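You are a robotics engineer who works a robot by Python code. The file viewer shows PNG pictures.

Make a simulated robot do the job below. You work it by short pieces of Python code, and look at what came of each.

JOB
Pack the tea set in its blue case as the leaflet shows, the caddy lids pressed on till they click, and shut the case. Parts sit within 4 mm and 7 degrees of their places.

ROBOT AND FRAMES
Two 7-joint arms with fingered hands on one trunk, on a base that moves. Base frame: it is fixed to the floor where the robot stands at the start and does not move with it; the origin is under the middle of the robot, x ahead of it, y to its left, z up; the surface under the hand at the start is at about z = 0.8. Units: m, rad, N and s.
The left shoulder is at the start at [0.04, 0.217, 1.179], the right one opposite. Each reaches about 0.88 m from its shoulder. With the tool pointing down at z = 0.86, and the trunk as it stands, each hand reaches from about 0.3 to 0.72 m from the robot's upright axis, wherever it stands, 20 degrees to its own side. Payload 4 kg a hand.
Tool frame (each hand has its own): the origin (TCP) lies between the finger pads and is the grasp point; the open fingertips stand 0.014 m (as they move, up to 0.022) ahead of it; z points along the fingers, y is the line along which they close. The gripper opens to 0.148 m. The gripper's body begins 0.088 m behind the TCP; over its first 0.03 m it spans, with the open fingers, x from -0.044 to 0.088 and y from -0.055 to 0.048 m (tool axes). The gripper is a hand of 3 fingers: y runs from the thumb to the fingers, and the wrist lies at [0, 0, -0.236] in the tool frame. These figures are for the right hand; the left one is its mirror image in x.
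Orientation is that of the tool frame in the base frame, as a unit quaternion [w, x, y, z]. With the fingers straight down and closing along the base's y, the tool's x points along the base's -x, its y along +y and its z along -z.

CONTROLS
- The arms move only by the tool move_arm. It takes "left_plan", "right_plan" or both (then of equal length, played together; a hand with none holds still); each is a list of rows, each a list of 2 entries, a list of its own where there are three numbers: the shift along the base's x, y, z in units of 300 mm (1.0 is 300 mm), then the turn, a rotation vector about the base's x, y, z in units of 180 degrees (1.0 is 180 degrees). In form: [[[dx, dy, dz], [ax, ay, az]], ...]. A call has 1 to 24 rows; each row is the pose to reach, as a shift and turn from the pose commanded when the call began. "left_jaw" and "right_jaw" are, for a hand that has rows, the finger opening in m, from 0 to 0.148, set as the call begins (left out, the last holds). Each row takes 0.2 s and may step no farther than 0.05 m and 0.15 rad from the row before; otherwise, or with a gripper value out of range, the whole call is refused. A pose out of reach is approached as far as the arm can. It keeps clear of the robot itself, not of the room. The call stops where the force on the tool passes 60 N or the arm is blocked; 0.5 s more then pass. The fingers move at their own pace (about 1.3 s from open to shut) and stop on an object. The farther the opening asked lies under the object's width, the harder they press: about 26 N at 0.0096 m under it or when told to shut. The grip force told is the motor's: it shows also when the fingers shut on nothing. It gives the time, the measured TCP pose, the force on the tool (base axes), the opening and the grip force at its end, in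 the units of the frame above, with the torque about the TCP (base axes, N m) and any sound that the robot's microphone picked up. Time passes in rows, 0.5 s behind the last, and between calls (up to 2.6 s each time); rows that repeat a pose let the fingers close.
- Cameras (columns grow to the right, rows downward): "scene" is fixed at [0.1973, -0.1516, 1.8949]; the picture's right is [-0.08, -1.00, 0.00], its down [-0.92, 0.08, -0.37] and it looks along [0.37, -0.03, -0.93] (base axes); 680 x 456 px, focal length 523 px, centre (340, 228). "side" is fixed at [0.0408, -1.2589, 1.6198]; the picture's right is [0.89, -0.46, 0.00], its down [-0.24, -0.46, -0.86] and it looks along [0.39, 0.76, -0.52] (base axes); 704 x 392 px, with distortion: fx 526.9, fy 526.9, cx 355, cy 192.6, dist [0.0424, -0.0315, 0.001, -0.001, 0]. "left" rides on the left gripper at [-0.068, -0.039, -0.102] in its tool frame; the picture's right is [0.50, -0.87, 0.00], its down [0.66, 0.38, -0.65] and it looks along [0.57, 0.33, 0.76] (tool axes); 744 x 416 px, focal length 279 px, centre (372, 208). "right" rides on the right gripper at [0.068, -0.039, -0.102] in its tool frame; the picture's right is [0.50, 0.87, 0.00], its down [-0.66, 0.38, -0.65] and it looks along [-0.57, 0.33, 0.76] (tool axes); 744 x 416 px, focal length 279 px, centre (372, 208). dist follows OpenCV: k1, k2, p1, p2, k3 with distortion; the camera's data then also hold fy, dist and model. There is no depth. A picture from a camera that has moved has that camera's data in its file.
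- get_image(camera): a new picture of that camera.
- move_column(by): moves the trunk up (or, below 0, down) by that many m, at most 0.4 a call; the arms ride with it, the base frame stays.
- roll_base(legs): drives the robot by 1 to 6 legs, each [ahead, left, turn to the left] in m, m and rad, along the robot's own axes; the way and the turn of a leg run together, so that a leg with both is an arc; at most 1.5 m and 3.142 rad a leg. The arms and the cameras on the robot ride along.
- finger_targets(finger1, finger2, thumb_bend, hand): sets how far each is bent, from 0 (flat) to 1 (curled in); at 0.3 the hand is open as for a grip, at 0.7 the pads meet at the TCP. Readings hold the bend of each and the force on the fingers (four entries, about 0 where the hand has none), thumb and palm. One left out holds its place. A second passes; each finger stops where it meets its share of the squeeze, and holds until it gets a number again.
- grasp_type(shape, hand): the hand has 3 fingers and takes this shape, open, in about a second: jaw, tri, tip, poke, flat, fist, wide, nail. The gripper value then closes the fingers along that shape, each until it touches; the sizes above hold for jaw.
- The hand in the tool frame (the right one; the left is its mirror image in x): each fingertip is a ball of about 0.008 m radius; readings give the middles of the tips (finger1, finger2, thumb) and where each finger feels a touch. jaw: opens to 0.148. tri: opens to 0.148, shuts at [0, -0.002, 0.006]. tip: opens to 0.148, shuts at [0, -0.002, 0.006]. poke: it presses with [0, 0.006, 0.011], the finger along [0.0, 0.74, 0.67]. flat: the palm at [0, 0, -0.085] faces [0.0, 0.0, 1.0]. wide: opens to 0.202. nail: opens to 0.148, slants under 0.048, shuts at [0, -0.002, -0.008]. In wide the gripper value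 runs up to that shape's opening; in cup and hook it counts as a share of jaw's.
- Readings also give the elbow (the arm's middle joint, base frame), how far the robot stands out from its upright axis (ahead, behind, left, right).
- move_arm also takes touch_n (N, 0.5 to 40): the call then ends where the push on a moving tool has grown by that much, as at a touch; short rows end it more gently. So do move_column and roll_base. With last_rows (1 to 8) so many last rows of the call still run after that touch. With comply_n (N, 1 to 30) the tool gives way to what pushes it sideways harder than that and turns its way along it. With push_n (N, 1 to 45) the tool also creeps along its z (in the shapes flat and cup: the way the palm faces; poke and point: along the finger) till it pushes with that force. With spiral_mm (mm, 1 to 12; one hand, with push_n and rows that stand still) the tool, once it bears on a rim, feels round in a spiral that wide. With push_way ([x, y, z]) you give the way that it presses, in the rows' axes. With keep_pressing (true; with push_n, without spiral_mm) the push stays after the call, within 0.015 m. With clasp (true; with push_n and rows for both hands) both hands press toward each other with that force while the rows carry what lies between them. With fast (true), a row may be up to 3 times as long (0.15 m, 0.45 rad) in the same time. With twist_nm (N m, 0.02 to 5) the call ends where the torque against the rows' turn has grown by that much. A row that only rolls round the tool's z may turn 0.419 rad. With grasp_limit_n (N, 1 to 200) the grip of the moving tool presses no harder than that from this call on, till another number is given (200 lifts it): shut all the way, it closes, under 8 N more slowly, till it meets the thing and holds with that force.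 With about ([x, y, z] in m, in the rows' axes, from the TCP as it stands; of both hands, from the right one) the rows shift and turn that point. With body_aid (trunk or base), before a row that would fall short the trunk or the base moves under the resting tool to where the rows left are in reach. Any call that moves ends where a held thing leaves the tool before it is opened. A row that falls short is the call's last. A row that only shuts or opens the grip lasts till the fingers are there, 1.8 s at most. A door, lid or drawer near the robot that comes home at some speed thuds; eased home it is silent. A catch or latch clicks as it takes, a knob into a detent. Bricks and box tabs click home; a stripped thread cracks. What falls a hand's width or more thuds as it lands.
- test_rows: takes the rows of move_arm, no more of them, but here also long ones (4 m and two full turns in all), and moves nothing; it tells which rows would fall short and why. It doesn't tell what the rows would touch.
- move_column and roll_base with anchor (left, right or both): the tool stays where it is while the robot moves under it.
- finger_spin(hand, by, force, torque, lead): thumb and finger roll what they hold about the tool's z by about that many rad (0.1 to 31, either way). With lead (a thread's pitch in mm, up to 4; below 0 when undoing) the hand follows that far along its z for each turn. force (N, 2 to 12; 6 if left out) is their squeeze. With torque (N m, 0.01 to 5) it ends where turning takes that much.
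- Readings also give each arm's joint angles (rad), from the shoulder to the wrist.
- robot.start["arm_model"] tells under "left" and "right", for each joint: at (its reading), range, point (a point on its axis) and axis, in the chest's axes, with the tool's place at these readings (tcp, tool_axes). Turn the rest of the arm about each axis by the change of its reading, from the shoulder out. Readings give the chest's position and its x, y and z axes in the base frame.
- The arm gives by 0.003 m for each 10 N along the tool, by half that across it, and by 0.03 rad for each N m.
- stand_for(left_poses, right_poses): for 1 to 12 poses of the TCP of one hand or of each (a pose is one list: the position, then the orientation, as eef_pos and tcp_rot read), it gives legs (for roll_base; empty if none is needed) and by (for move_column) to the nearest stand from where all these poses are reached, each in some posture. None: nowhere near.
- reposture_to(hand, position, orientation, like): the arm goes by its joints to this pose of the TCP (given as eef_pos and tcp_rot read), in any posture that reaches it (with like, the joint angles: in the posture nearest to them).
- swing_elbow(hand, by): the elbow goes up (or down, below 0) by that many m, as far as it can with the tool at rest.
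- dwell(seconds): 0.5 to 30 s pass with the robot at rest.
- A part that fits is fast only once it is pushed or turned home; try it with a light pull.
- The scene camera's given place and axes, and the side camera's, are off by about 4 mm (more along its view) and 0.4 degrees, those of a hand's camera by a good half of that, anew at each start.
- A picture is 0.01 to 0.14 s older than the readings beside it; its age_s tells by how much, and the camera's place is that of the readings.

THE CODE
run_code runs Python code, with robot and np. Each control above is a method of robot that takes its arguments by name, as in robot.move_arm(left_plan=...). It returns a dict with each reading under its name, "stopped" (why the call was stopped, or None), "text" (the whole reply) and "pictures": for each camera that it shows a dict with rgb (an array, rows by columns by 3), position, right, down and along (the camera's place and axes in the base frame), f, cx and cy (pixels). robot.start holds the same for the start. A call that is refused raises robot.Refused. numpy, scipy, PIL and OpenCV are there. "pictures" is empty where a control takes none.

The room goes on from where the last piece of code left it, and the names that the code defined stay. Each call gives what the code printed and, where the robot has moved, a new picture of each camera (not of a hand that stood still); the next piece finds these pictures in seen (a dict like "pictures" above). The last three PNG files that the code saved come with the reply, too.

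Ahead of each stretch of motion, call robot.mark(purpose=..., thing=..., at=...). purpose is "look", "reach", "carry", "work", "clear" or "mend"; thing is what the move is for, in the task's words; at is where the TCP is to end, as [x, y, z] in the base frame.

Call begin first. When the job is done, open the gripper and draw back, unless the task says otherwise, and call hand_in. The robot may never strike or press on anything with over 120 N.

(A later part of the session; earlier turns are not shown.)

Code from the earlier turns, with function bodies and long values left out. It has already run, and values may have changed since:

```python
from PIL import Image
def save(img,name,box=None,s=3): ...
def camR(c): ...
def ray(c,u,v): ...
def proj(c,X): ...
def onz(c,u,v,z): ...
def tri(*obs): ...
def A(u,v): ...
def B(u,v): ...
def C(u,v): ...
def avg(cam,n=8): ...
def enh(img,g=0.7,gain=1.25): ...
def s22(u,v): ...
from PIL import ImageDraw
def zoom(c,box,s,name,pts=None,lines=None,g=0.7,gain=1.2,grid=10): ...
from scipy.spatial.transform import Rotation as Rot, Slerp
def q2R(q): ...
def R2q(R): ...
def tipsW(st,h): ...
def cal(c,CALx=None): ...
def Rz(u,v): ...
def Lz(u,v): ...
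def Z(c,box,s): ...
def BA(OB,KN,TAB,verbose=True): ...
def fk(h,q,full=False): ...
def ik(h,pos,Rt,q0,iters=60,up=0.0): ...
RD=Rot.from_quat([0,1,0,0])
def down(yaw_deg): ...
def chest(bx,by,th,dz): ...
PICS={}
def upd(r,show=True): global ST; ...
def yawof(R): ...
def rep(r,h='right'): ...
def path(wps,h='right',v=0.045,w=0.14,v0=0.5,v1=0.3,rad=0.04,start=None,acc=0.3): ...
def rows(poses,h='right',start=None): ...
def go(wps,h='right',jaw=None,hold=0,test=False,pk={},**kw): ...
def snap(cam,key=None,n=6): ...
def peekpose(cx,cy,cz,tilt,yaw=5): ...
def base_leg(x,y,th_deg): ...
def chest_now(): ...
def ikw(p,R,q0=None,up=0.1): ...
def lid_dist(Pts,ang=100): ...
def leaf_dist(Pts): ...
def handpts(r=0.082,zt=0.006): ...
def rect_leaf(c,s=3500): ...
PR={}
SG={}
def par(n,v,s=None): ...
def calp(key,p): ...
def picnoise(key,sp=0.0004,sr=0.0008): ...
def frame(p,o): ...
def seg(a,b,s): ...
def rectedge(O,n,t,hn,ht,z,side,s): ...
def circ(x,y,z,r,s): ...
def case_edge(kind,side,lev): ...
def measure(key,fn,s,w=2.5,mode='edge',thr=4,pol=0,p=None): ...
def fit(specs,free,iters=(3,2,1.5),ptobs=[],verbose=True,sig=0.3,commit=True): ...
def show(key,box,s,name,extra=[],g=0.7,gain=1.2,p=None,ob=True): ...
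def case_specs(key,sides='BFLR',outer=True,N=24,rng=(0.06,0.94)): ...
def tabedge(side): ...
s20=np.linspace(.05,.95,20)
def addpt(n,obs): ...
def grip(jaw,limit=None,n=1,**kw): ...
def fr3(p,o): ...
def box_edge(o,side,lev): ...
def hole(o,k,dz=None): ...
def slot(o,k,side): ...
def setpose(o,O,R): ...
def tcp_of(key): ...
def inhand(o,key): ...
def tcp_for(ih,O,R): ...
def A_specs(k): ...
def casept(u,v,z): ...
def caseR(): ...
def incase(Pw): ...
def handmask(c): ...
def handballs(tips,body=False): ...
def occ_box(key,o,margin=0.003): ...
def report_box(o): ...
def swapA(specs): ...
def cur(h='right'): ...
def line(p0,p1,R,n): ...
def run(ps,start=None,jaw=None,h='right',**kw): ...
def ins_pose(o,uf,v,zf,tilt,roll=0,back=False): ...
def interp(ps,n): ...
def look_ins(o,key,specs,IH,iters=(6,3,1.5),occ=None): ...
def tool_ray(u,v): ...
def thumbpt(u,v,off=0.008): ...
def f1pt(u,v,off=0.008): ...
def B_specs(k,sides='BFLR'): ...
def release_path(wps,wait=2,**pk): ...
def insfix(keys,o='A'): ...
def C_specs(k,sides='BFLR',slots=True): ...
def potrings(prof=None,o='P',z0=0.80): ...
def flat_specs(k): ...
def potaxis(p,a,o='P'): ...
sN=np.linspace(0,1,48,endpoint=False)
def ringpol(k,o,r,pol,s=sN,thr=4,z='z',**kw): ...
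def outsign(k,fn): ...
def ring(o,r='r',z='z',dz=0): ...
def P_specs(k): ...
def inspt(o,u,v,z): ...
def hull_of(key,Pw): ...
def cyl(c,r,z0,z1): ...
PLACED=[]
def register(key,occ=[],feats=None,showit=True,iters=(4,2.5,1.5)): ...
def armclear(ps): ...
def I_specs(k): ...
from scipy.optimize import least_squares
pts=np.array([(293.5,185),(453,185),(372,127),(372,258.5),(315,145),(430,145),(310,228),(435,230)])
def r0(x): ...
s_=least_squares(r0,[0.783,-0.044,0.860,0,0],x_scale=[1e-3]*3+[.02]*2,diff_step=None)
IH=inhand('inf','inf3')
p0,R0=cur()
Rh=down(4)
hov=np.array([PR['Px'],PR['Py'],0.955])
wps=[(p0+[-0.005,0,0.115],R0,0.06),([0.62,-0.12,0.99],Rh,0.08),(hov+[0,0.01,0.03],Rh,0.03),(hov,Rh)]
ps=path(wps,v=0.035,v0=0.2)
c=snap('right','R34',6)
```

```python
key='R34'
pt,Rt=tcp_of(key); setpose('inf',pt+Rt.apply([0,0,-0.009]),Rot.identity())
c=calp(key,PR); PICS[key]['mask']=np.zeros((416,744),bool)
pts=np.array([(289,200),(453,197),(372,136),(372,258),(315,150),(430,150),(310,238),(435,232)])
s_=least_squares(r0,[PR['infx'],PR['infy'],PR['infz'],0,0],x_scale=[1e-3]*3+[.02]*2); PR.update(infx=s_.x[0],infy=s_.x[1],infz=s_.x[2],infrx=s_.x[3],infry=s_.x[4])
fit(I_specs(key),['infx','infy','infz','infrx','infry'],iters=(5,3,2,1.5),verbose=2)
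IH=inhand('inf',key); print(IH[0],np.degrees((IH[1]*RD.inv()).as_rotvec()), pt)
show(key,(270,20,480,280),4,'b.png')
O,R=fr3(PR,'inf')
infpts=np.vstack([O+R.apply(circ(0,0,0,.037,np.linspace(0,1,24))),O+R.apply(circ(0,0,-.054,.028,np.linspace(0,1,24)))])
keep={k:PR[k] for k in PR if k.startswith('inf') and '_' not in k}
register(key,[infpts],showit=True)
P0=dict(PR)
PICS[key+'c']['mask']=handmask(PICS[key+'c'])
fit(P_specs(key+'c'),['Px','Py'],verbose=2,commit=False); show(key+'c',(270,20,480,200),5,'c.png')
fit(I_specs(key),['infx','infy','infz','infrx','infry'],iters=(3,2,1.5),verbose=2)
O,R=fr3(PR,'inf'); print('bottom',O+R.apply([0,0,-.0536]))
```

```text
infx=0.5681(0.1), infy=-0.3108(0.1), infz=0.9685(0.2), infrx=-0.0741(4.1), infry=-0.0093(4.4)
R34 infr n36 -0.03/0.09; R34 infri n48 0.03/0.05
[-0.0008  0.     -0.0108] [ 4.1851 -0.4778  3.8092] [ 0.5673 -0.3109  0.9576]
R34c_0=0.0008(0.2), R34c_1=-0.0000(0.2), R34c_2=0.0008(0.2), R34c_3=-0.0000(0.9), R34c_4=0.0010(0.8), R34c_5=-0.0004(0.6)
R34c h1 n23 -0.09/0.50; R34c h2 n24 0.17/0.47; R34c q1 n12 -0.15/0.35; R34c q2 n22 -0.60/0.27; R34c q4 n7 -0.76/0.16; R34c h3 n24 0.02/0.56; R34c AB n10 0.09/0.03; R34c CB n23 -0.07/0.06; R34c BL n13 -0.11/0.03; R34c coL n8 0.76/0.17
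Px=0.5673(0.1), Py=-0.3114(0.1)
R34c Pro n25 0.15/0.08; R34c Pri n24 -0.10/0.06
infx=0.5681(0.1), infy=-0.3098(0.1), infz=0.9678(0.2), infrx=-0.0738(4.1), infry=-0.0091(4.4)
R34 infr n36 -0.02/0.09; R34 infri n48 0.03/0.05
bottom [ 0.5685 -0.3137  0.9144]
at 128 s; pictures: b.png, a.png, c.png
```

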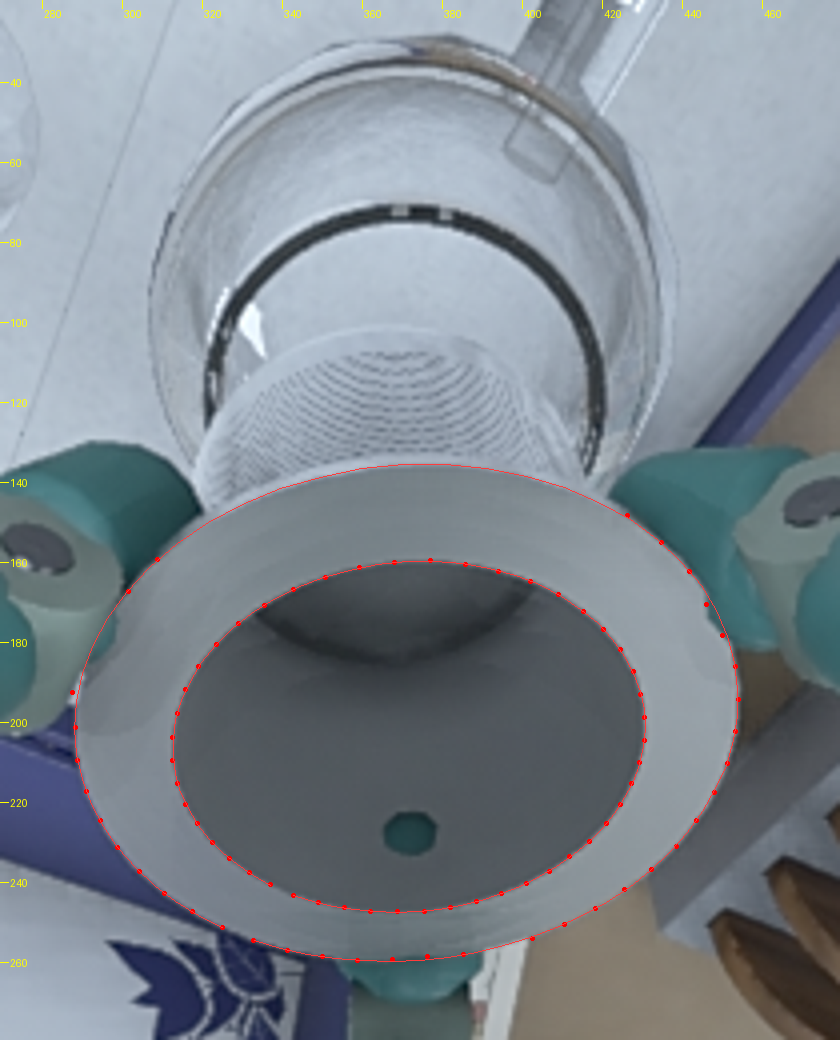

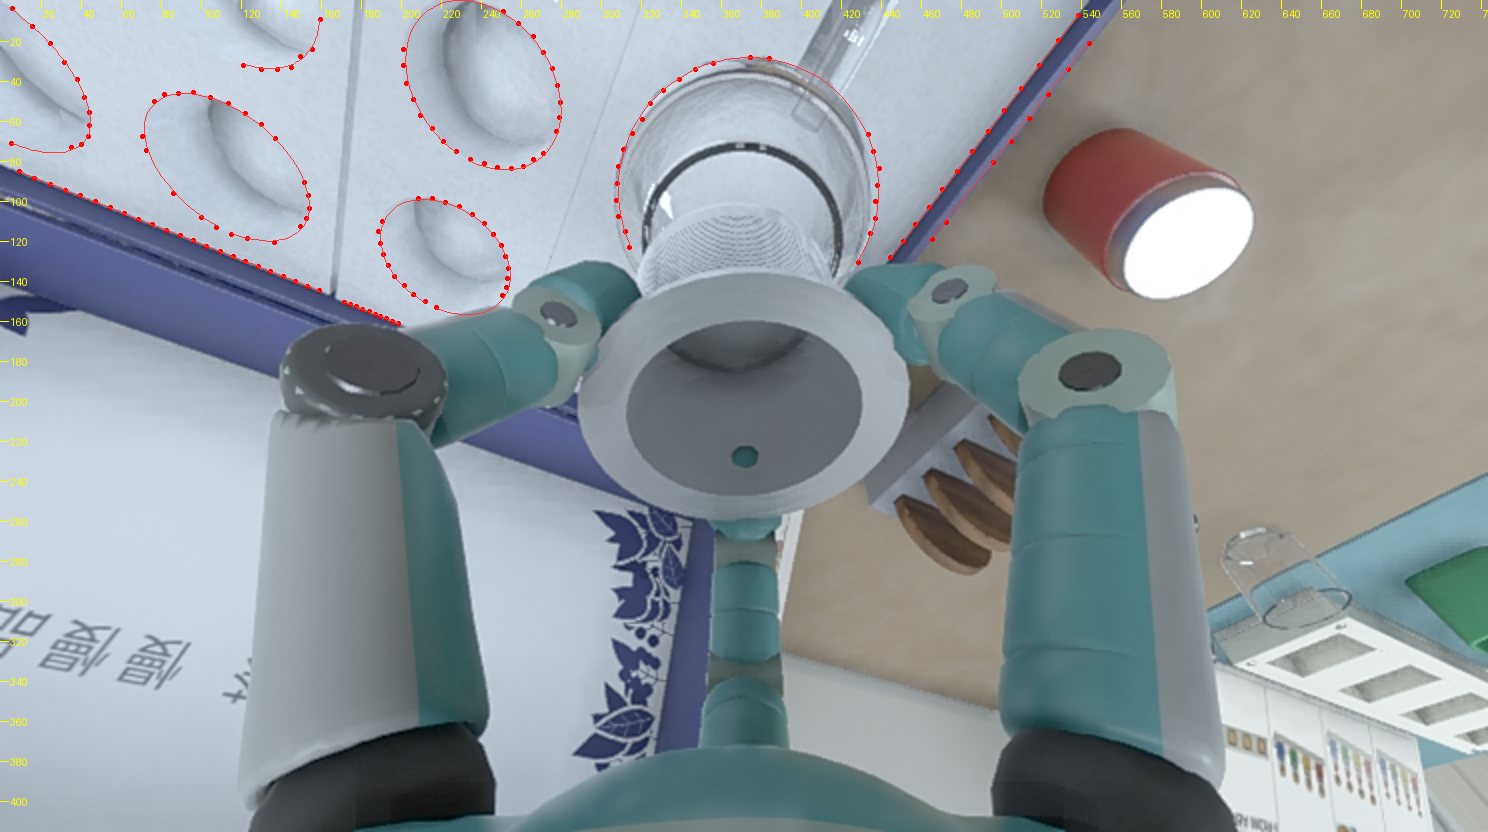

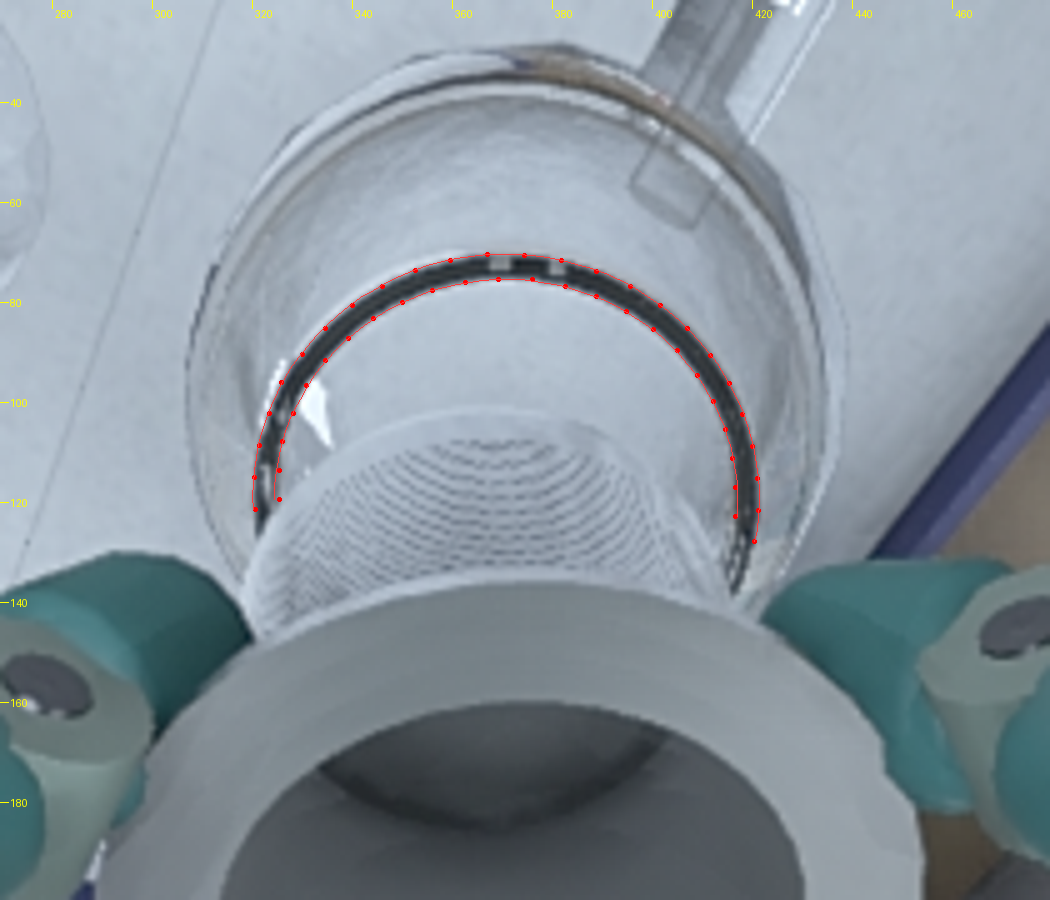

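```python
p0,R0=cur()
K=[(p0,R0),(p0+[-0.0013,0.0022,-0.028],R0),(p0+[-0.0012,0.0003,-0.0595],R0)]
ps=interp(K,[3,5])
r=run(ps,touch_n=3)
c=snap('right','R35',6); picnoise('R35'); zoom(c,(0,0,744,416),2,'a.png',grid=20)
s=snap('side','D35',6); zoom(s,(320,160,420,260),8,'b.png')
```

```text
t 131.2 stopped: None | pos [ 0.565  -0.3109  0.8973] yaw 3.7 z [ 0.  0. -1.] F [-0.2, 0.3, -0.4] M [-0.02, 0.02, 0.03] gap 0.0548 grip 9.4 ff [7.9, 8.5, 0.0, 0.1, 2.6, 0.0]
   q [ 1.52  2.23 -1.74  1.92 -2.1   1.63  1.67] tips [[0.0274, 0.0175, 0.0048], [-0.0278, 0.0161, 0.005], [-0.0002, -0.0336, 0.005]]
   >> right_touch: [[0.0239, 0.0143, 0.002], [-0.0245, 0.0154, 0.0021], [-0.0001, -0.0306, -0.0036]] | right joints allow a turn about the tool's z of: [1.92, -4.712]
at 131 s; pictures: scene, right, side, a.png, b.png
```

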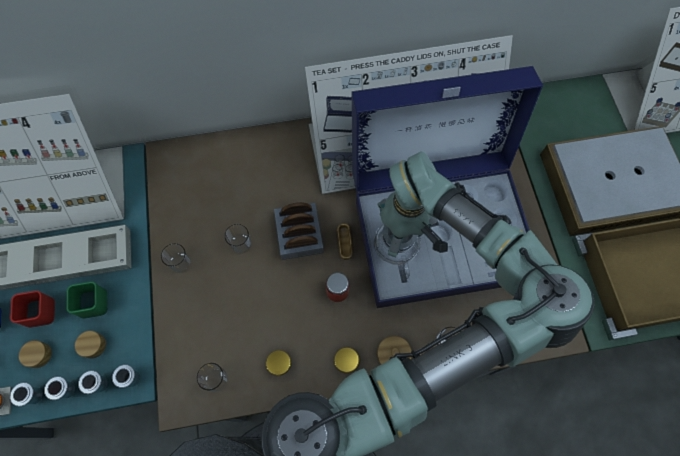

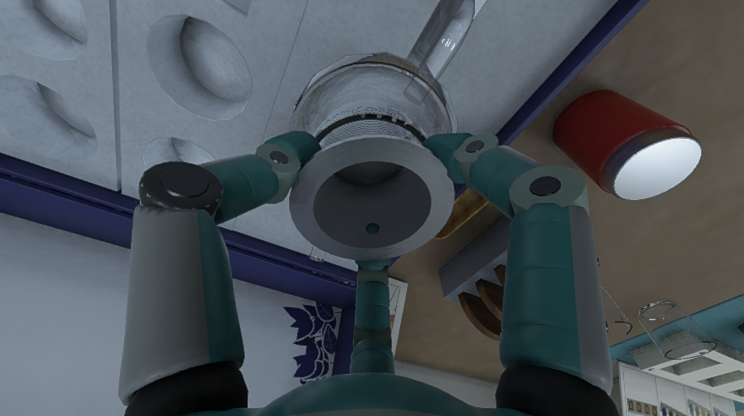

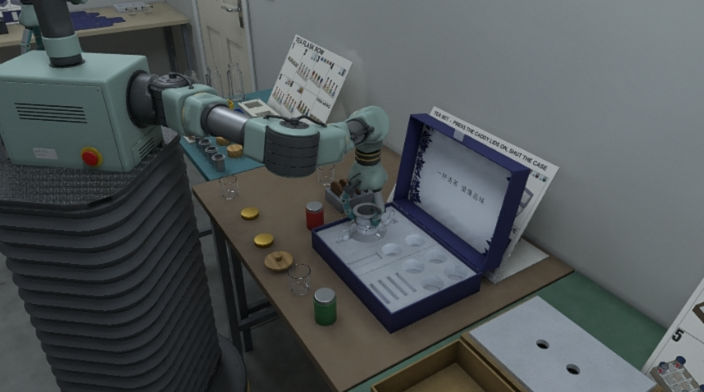

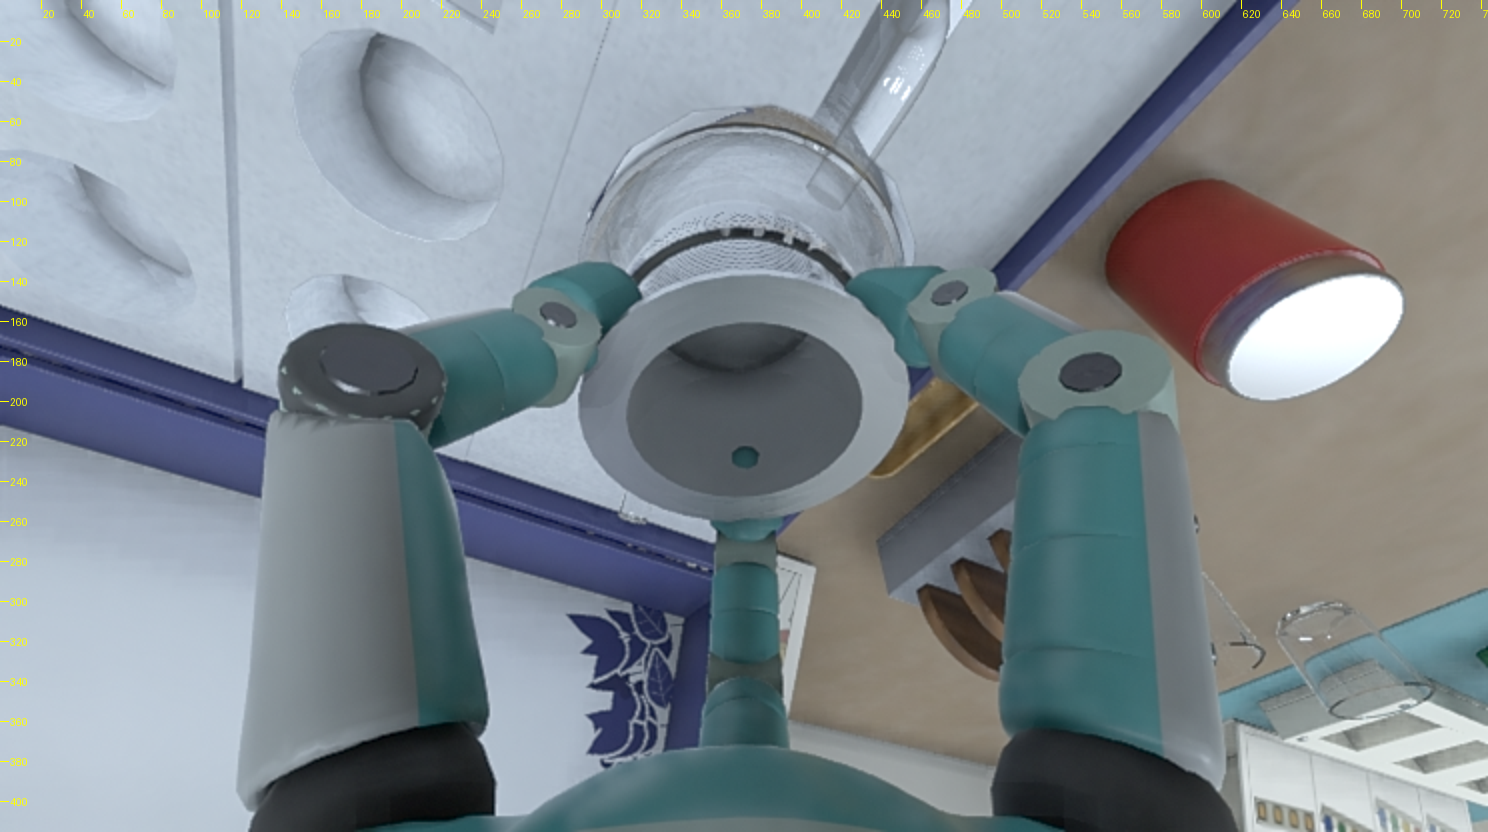

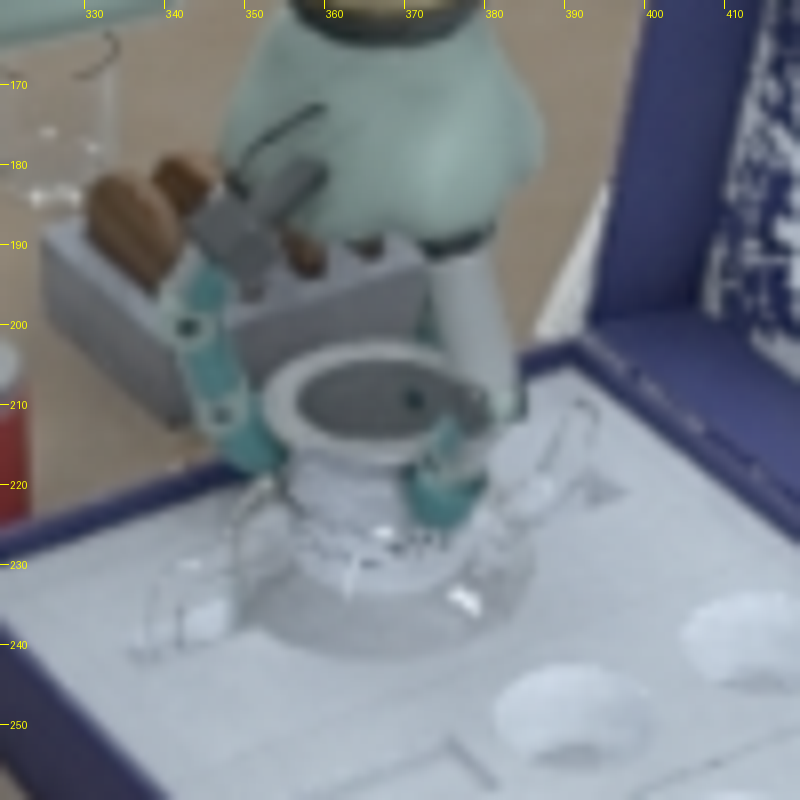

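```python
p0,R0=cur()
r=run(line(p0,p0+[0.0005,0,-0.005],R0,2),jaw=0.067,touch_n=4)
robot.mark(purpose='clear',thing='infuser',at=[0.535,-0.305,0.96])
p0,R0=cur()
ps=release_path([(p0+[0,0,0.04],R0,0.02),([0.535,-0.305,0.96],R0)],wait=2,v0=0.3)
r=run(ps,jaw=0.096)
c=snap('right','R36',6); picnoise('R36'); zoom(c,(0,0,744,416),2,'a.png',grid=20)
s=snap('side','D36',6); zoom(s,(320,160,420,260),8,'b.png')
```

```text
t 132.7 stopped: stopped in row 2 (right hand): the force on the tool changed by as much as was asked; the commanded pose now lies on the row's line, as far along as the tool got | pos [ 0.5664 -0.3109  0.8934] yaw 3.7 z [ 0.  0. -1.] F [0.2, 0.0, 0.3] M [-0.02, 0.03, -0.01] gap 0.0684 grip 0.0 ff [0.2, 0.1, 0.0, 0.0, 0.0, 0.1]
   q [ 1.52  2.23 -1.75  1.92 -2.1   1.62  1.68] tips [[0.036, 0.0214, 0.0056], [-0.0388, 0.0221, 0.0061], [-0.0001, -0.0422, 0.006]]
   >> right joints allow a turn about the tool's z of: [1.92, -4.712] | stopped in row 2 (right hand): the force on the tool changed by as much as was asked; the commanded pose now lies on the row's line, as far along as the tool got
t 135.3 stopped: None | pos [ 0.5331 -0.3052  0.9603] yaw 3.7 z [ 0.  0. -1.] F [1.0, -0.1, 0.6] M [0.04, 0.02, 0.03] gap 0.0967 grip 0.1 ff [0.2, 0.0, 0.1, 0.1, 0.0, 0.1]
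   q [ 1.42  2.32 -1.51  2.06 -2.05  1.77  1.66] tips [[0.0486, 0.0278, 0.0063], [-0.0491, 0.0279, 0.0062], [0.0, -0.0565, 0.006]]
   >> right joints allow a turn about the tool's z of: [1.92, -4.712]
at 135 s; pictures: scene, right, side, a.png, b.png
```

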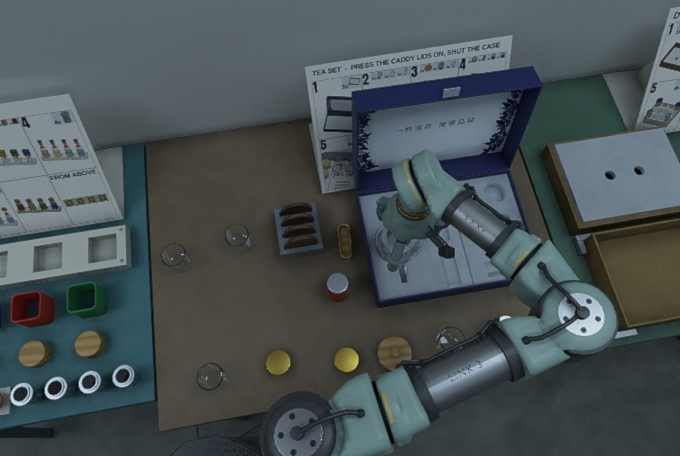

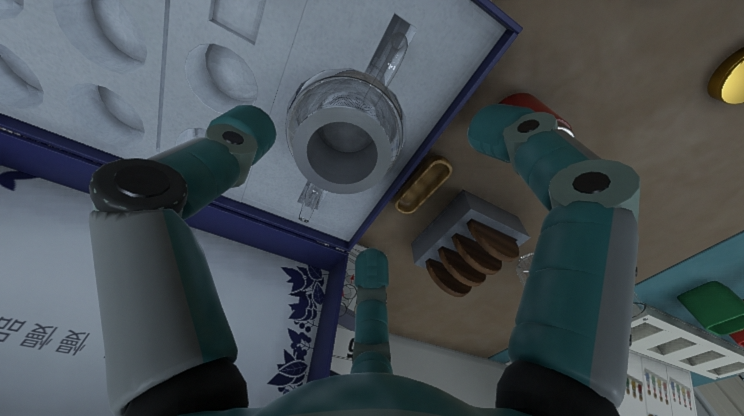

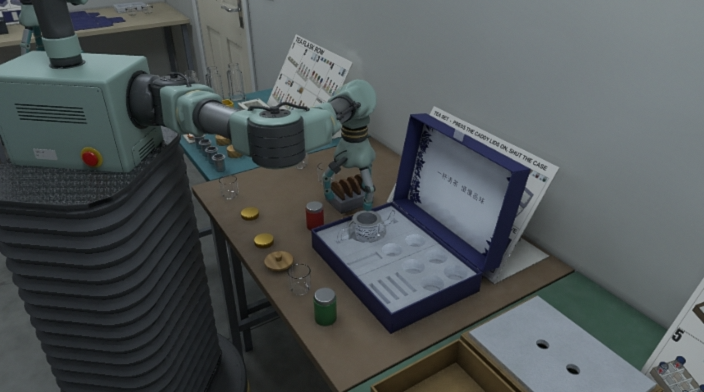

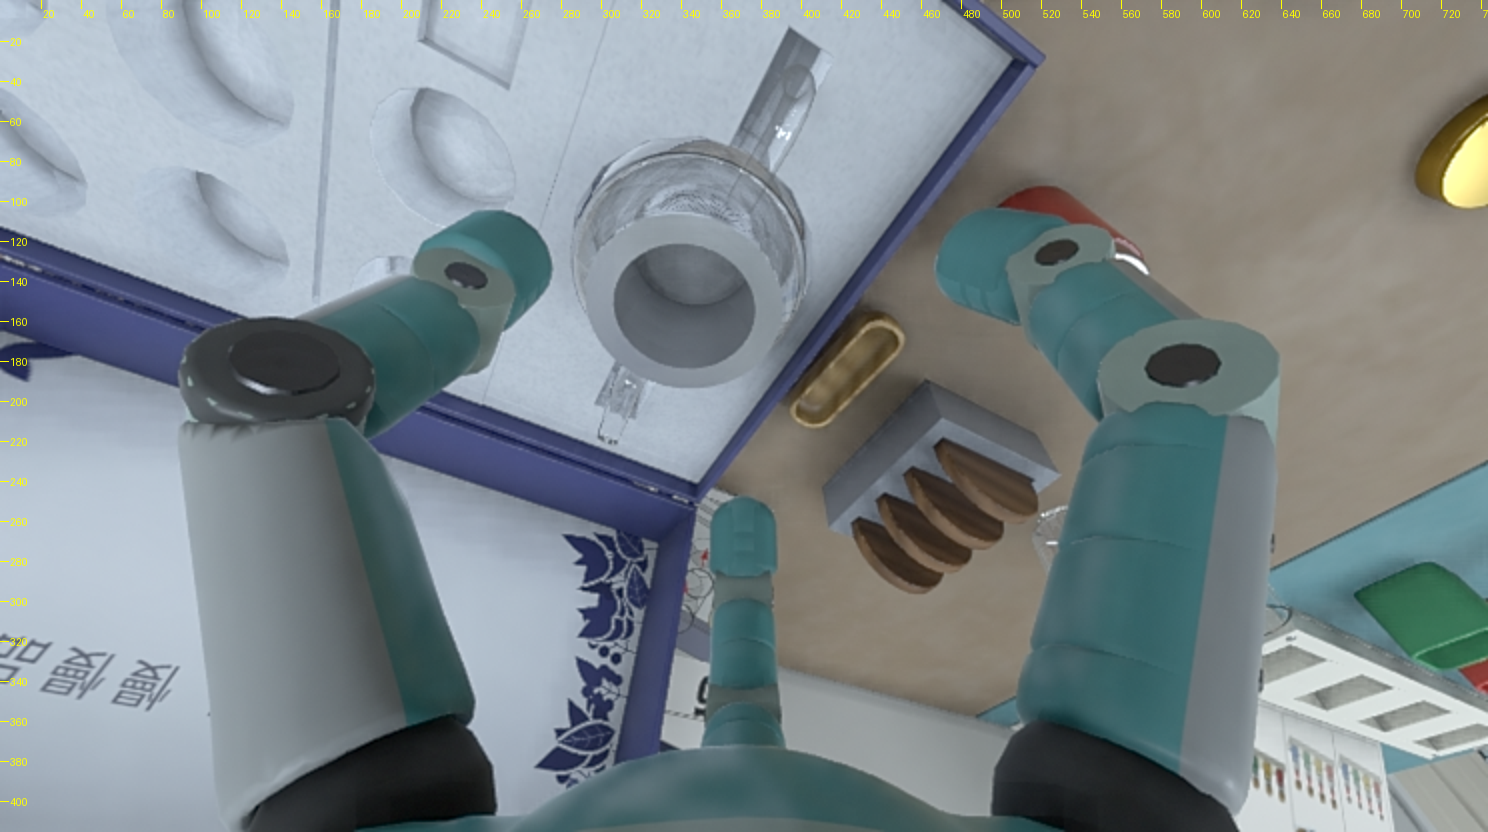

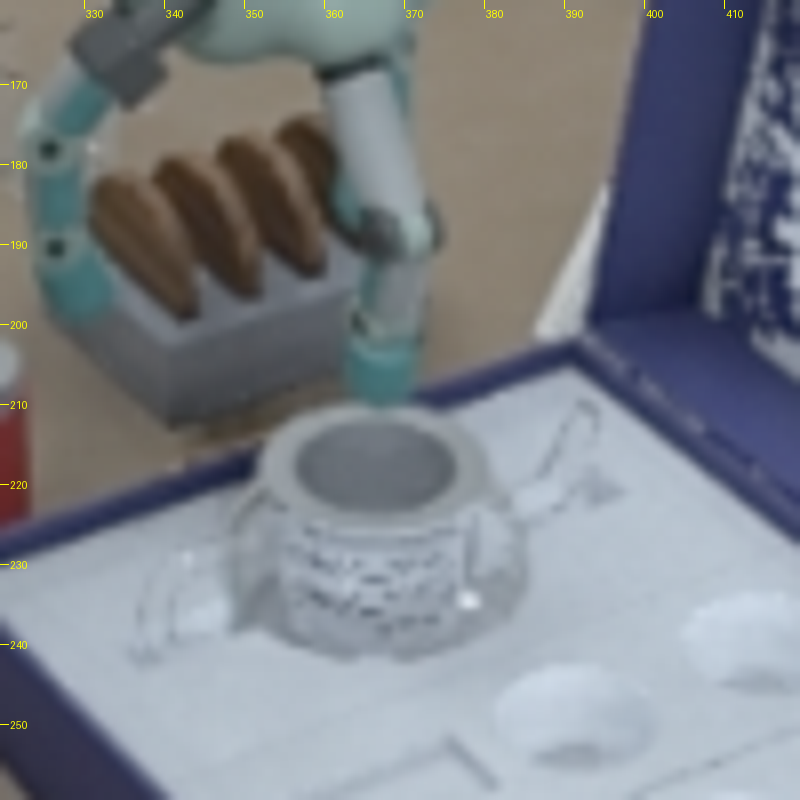

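```python
key='R36'
snap('scene','S36',6)
setpose('inf',[0.566,-0.311,0.885],Rot.identity())
O,R=fr3(PR,'inf')
register(key,[cyl(O,.04,.85,.886)],showit=True)
PICS[key]['mask']=handmask(PICS[key]) 
print(PICS[key]['mask'][150,300])
PICS[key]['mask']=np.zeros((416,744),bool)
SG['infrx']=(0,0.05); SG['infry']=(0,0.05)
sp=[(key,'ri',ring('inf','ri'),sN,dict(thr=3,pol=1)),(key,'r',ring('inf','r'),sN,dict(thr=3))]
fit(sp,['infx','infy','infz','infrx','infry'],iters=(4,2.5,1.5),verbose=2)
show(key,(270,50,420,230),6,'b.png')
print(inspt('B',PR['h3u'],PR['h3v'],0.845), incase(np.array([PR['infx'],PR['infy'],0.85])))
```

```text
R36c_0=0.0002(0.2), R36c_1=-0.0004(0.2), R36c_2=0.0004(0.2), R36c_3=0.0011(0.8), R36c_4=0.0001(0.8), R36c_5=-0.0016(0.5)
R36c h1 n8 -0.82/0.19; R36c h2 n25 -0.15/0.53; R36c q1 n14 -0.23/0.28; R36c q2 n18 -0.29/0.26; R36c q3 n4 -0.74/0.29; R36c q4 n17 -0.40/0.68; R36c h3 n19 0.23/0.59; R36c AB n3 0.03/0.02; R36c BB n30 0.24/0.03; R36c CB n20 -0.08/0.04; R36c BL n30 -0.07/0.04; R36c coL n26 0.72/0.32
0
infx=0.5662(0.4), infy=-0.3100(0.2), infz=0.8824(0.7), infrx=-0.0048(10.1), infry=0.0015(11.0)
R36 ri n48 0.03/0.06; R36 r n39 -0.07/0.21
[ 0.5659 -0.3096  0.845 ] [-0.0006  0.1086  0.85  ]
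at 135 s; pictures: a.png, b.png
```

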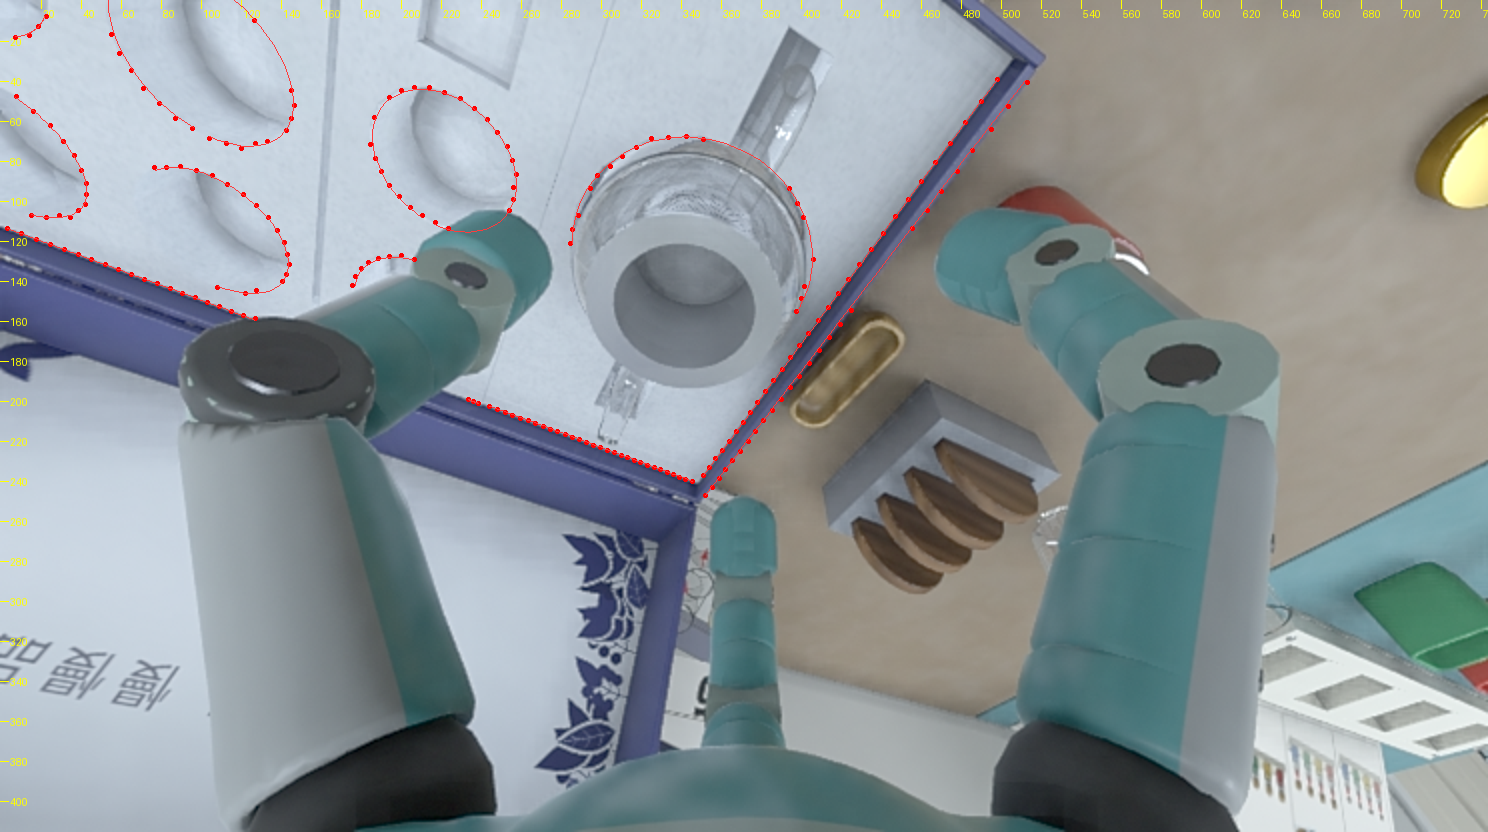

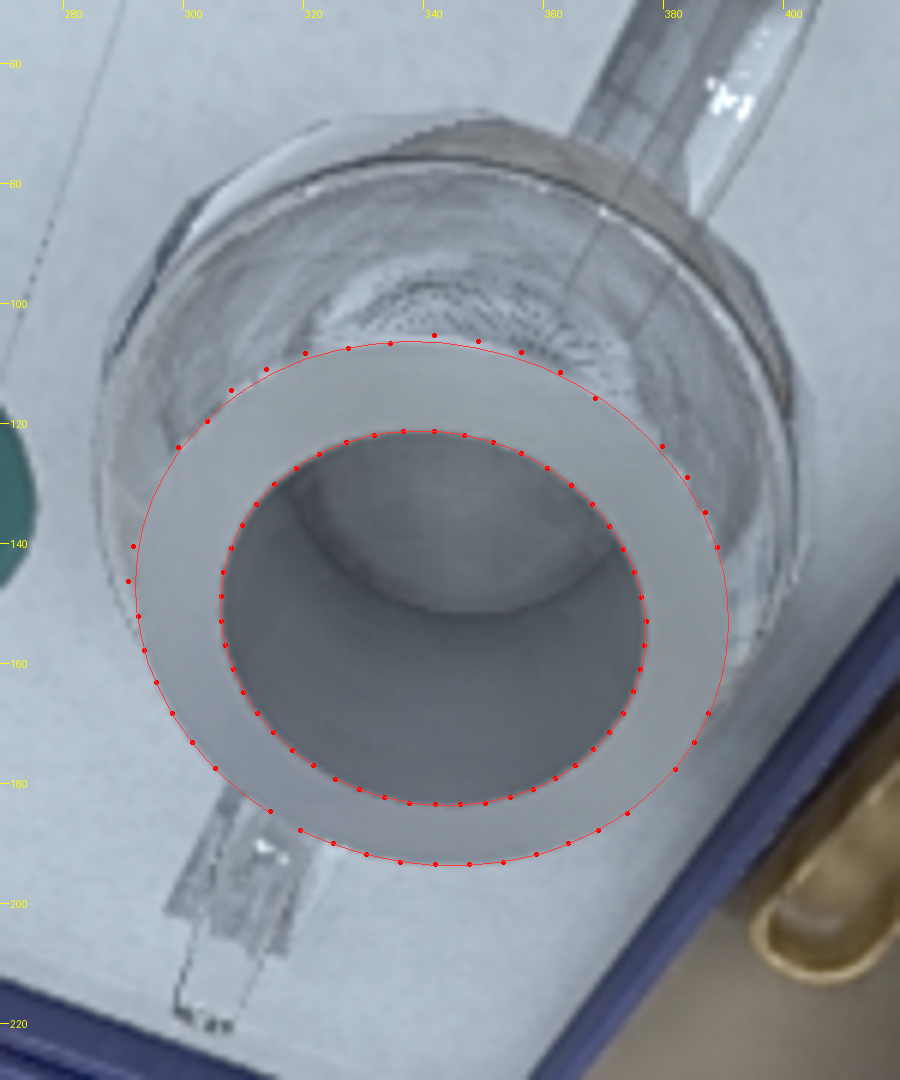

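```python
PLACED.append(cyl([PR['infx'],PR['infy']],.04,.85,.895))
def views(X,names=('right','left'),margin=30):
    out=[]
    for k,c in PICS.items():
        if c['name'] not in names or k.endswith('c'): continue
        try: cc=calp(k,PR)
        except Exception as e: continue
        d=(np.array(X)-cc['position'])@cc['along']
        if d<0.03: continue
        u,v=proj(cc,X)[0]; H,W=c['rgb'].shape[:2]
        if margin<u<W-margin and margin<v<H-margin: out.append((k,round(u),round(v),round(d,3)))
    return out
def sheet(X,keys,half,name,s=4,cols=4,g=.7,gain=1.2,lines=None,S=360):
    ims=[]
    for k in keys:
        cc=calp(k,PR); u,v=proj(cc,X)[0]; d=(np.array(X)-cc['position'])@cc['along']; h=max(8,int(half*cc['f']/d))
        box=(int(u)-h,int(v)-h,int(u)+h,int(v)+h)
        im=Image.fromarray(enh(PICS[k]['rgb'],g,gain).astype(np.uint8)).crop(box).resize((S,S),Image.BICUBIC); dr=ImageDraw.Draw(im); dr.text((3,3),'%s %d,%d h%d'%(k,box[0],box[1],2*h),fill=(255,255,0)); f=S/(2*h)
        for L in (lines or []): dr.line([((p[0]+.5-box[0])*f,(p[1]+.5-box[1])*f) for p in proj(cc,L)],fill=(255,50,50))
        ims.append(im)
    nr=(len(ims)+cols-1)//cols; out=Image.new('RGB',(S*cols,S*nr))
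    for i,im in enumerate(ims): out.paste(im,((i%cols)*S,(i//cols)*S))
    out.save(name)
X=[0.341,-0.279,0.815]
V=views(X); print(V)
sheet(X,[v[0] for v in V][:10]+['S0','D36'],0.055,'a.png')
```

```text
[('R0', 434, 37, np.float64(0.368)), ('L0', 650, 47, np.float64(0.359)), ('R2', 447, 232, np.float64(0.594))]
at 135 s; pictures: a.png
```

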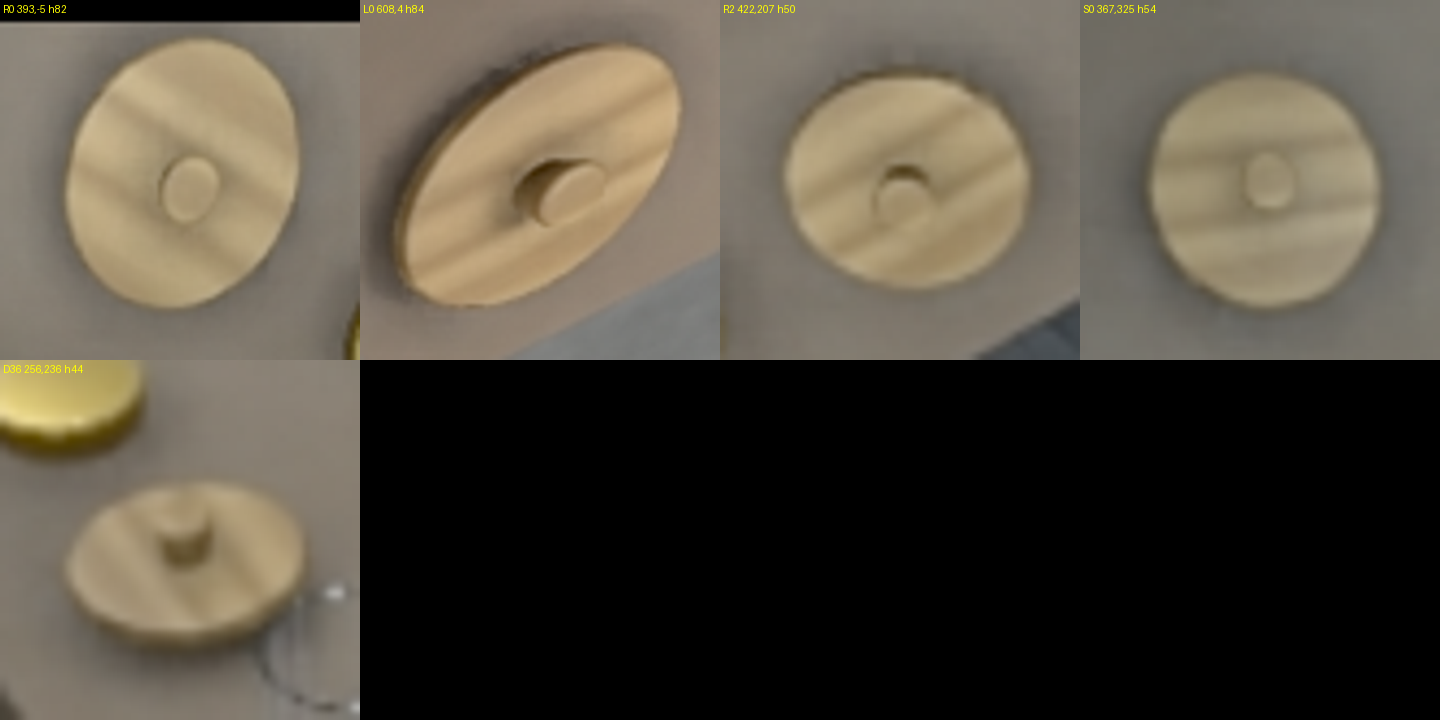

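```python
for n,v in dict(Wx=.341,Wy=-.279,Wz=.813,Wr=.035,Wkz=.825,Wkr=.0075).items(): par(n,v)
ks=['R0','L0','R2','S0','D0','D36','S6','D6']
sp=[(k,'W',ring('W'),sN,dict(thr=3)) for k in ks]
fit(sp,['Wx','Wy','Wz','Wr'],iters=(3,2,1.2),verbose=2)
sp=[(k,'Wk',ring('W','kr','kz'),s20,dict(thr=2)) for k in ['R0','L0','R2','S0']]
fit(sp,['Wkz','Wkr'],iters=(2,1.5,1),verbose=2)
s=np.linspace(0,1,50)
sheet(X,ks,0.05,'a.png',lines=[ring('W')(PR,s),ring('W','kr','kz')(PR,s)])
for nm,X in (('red',[0.482,-0.176,0.85]),('green',[0.365,-0.499,0.85]),('g1',[.343,-.045,.81]),('g2',[.336,-.181,.81])): print(nm,views(X))
```

```text
Wx=0.3403(0.1), Wy=-0.2792(0.1), Wz=0.8124(0.2), Wr=0.0343(0.1)
R0 W n48 -0.03/0.25; L0 W n48 -0.03/0.22; R2 W n48 -0.02/0.08; S0 W n48 -0.03/0.07; D0 W n48 -0.02/0.14; D36 W n48 -0.02/0.15; S6 W n48 0.02/0.11; D6 W n48 -0.03/0.16
Wkz=0.8258(0.2), Wkr=0.0074(0.1)
R0 Wk n20 -0.27/0.28; L0 Wk n15 0.00/0.10; R2 Wk n14 0.06/0.13; S0 Wk n20 0.07/0.15
red [('R0', 434, 164, np.float64(0.454)), ('R1', 413, 115, np.float64(0.401)), ('R2', 367, 209, np.float64(0.585)), ('R3', 187, 366, np.float64(0.413)), ('R13', 641, 156, np.float64(0.165)), ('R14', 690, 201, np.float64(0.139)), ('R15', 647, 171, np.float64(0.238)), ('R16', 664, 179, np.float64(0.184)), ('R17', 611, 140, np.float64(0.216)), ('R25', 498, 47, np.float64(0.221)), ('R29', 625, 154, np.float64(0.175)), ('R30', 672, 191, np.float64(0.144)), ('R31', 676, 192, np.float64(0.145)), ('R34', 578, 113, np.float64(0.215)), ('R35', 631, 152, np.float64(0.171)), ('R36', 535, 140, np.float64(0.233))]
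green [('R2', 555, 171, np.float64(0.466))]
g1 [('R0', 548, 121, np.float64(0.449)), ('L0', 470, 129, np.float64(0.439)), ('L1', 651, 32, np.float64(0.382)), ('R1', 534, 105, np.float64(0.432)), ('R2', 364, 273, np.float64(0.697)), ('R4', 495, 100, np.float64(0.274)), ('R5', 528, 134, np.float64(0.221)), ('R10', 521, 124, np.float64(0.218)), ('R11', 560, 156, np.float64(0.18)), ('R12', 531, 134, np.float64(0.206))]
g2 [('R0', 490, 72, np.float64(0.401)), ('L0', 565, 88, np.float64(0.398)), ('R2', 411, 252, np.float64(0.64))]
at 135 s; pictures: a.png
```

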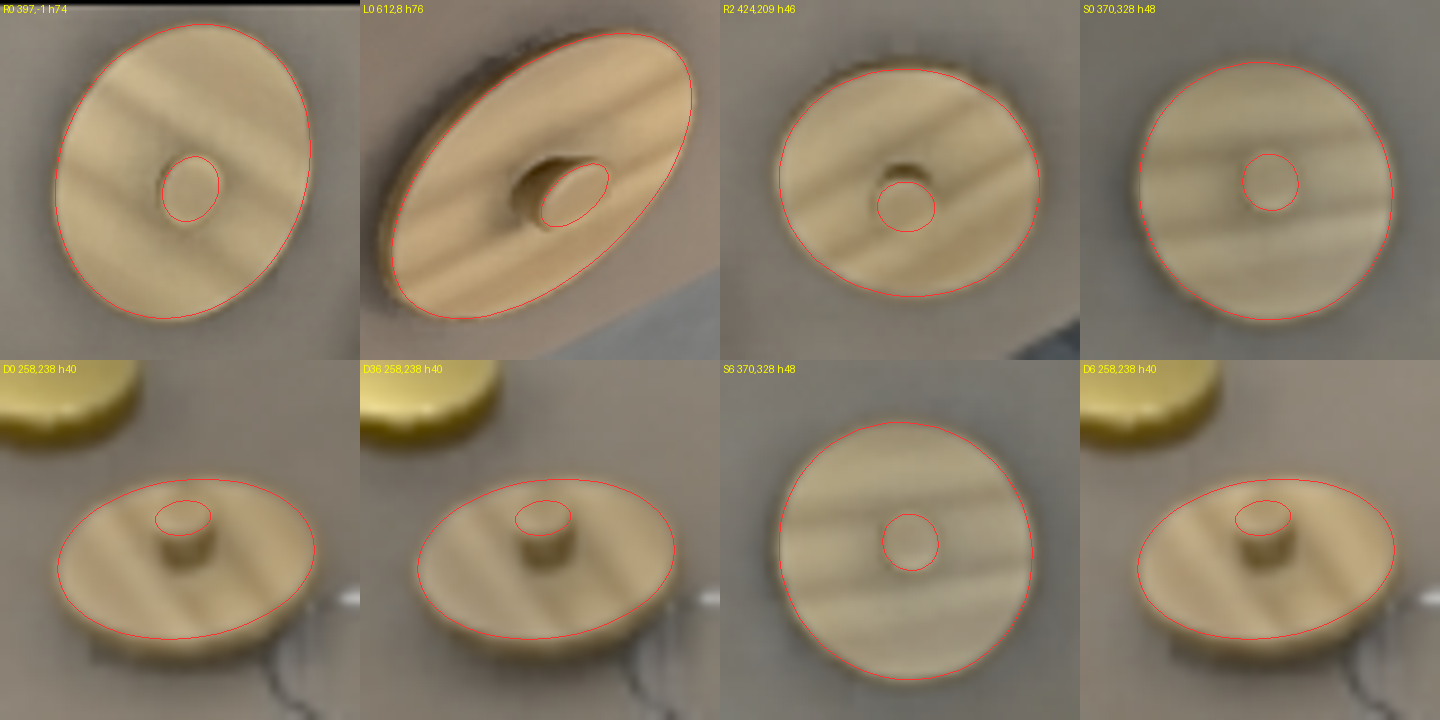

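```python
sheet([0.482,-0.176,0.835],['R13','R14','R29','R34','R35','R25','S36','D36'],0.05,'a.png')
sheet([.343,-.045,.806],['R0','L0','R4','R5','R10','R11','S36','D36'],0.04,'b.png')
sheet([0.365,-0.499,0.835],['R2','S0','D0','D36'],0.05,'c.png')
```

```text
at 135 s; pictures: a.png, b.png, c.png
```

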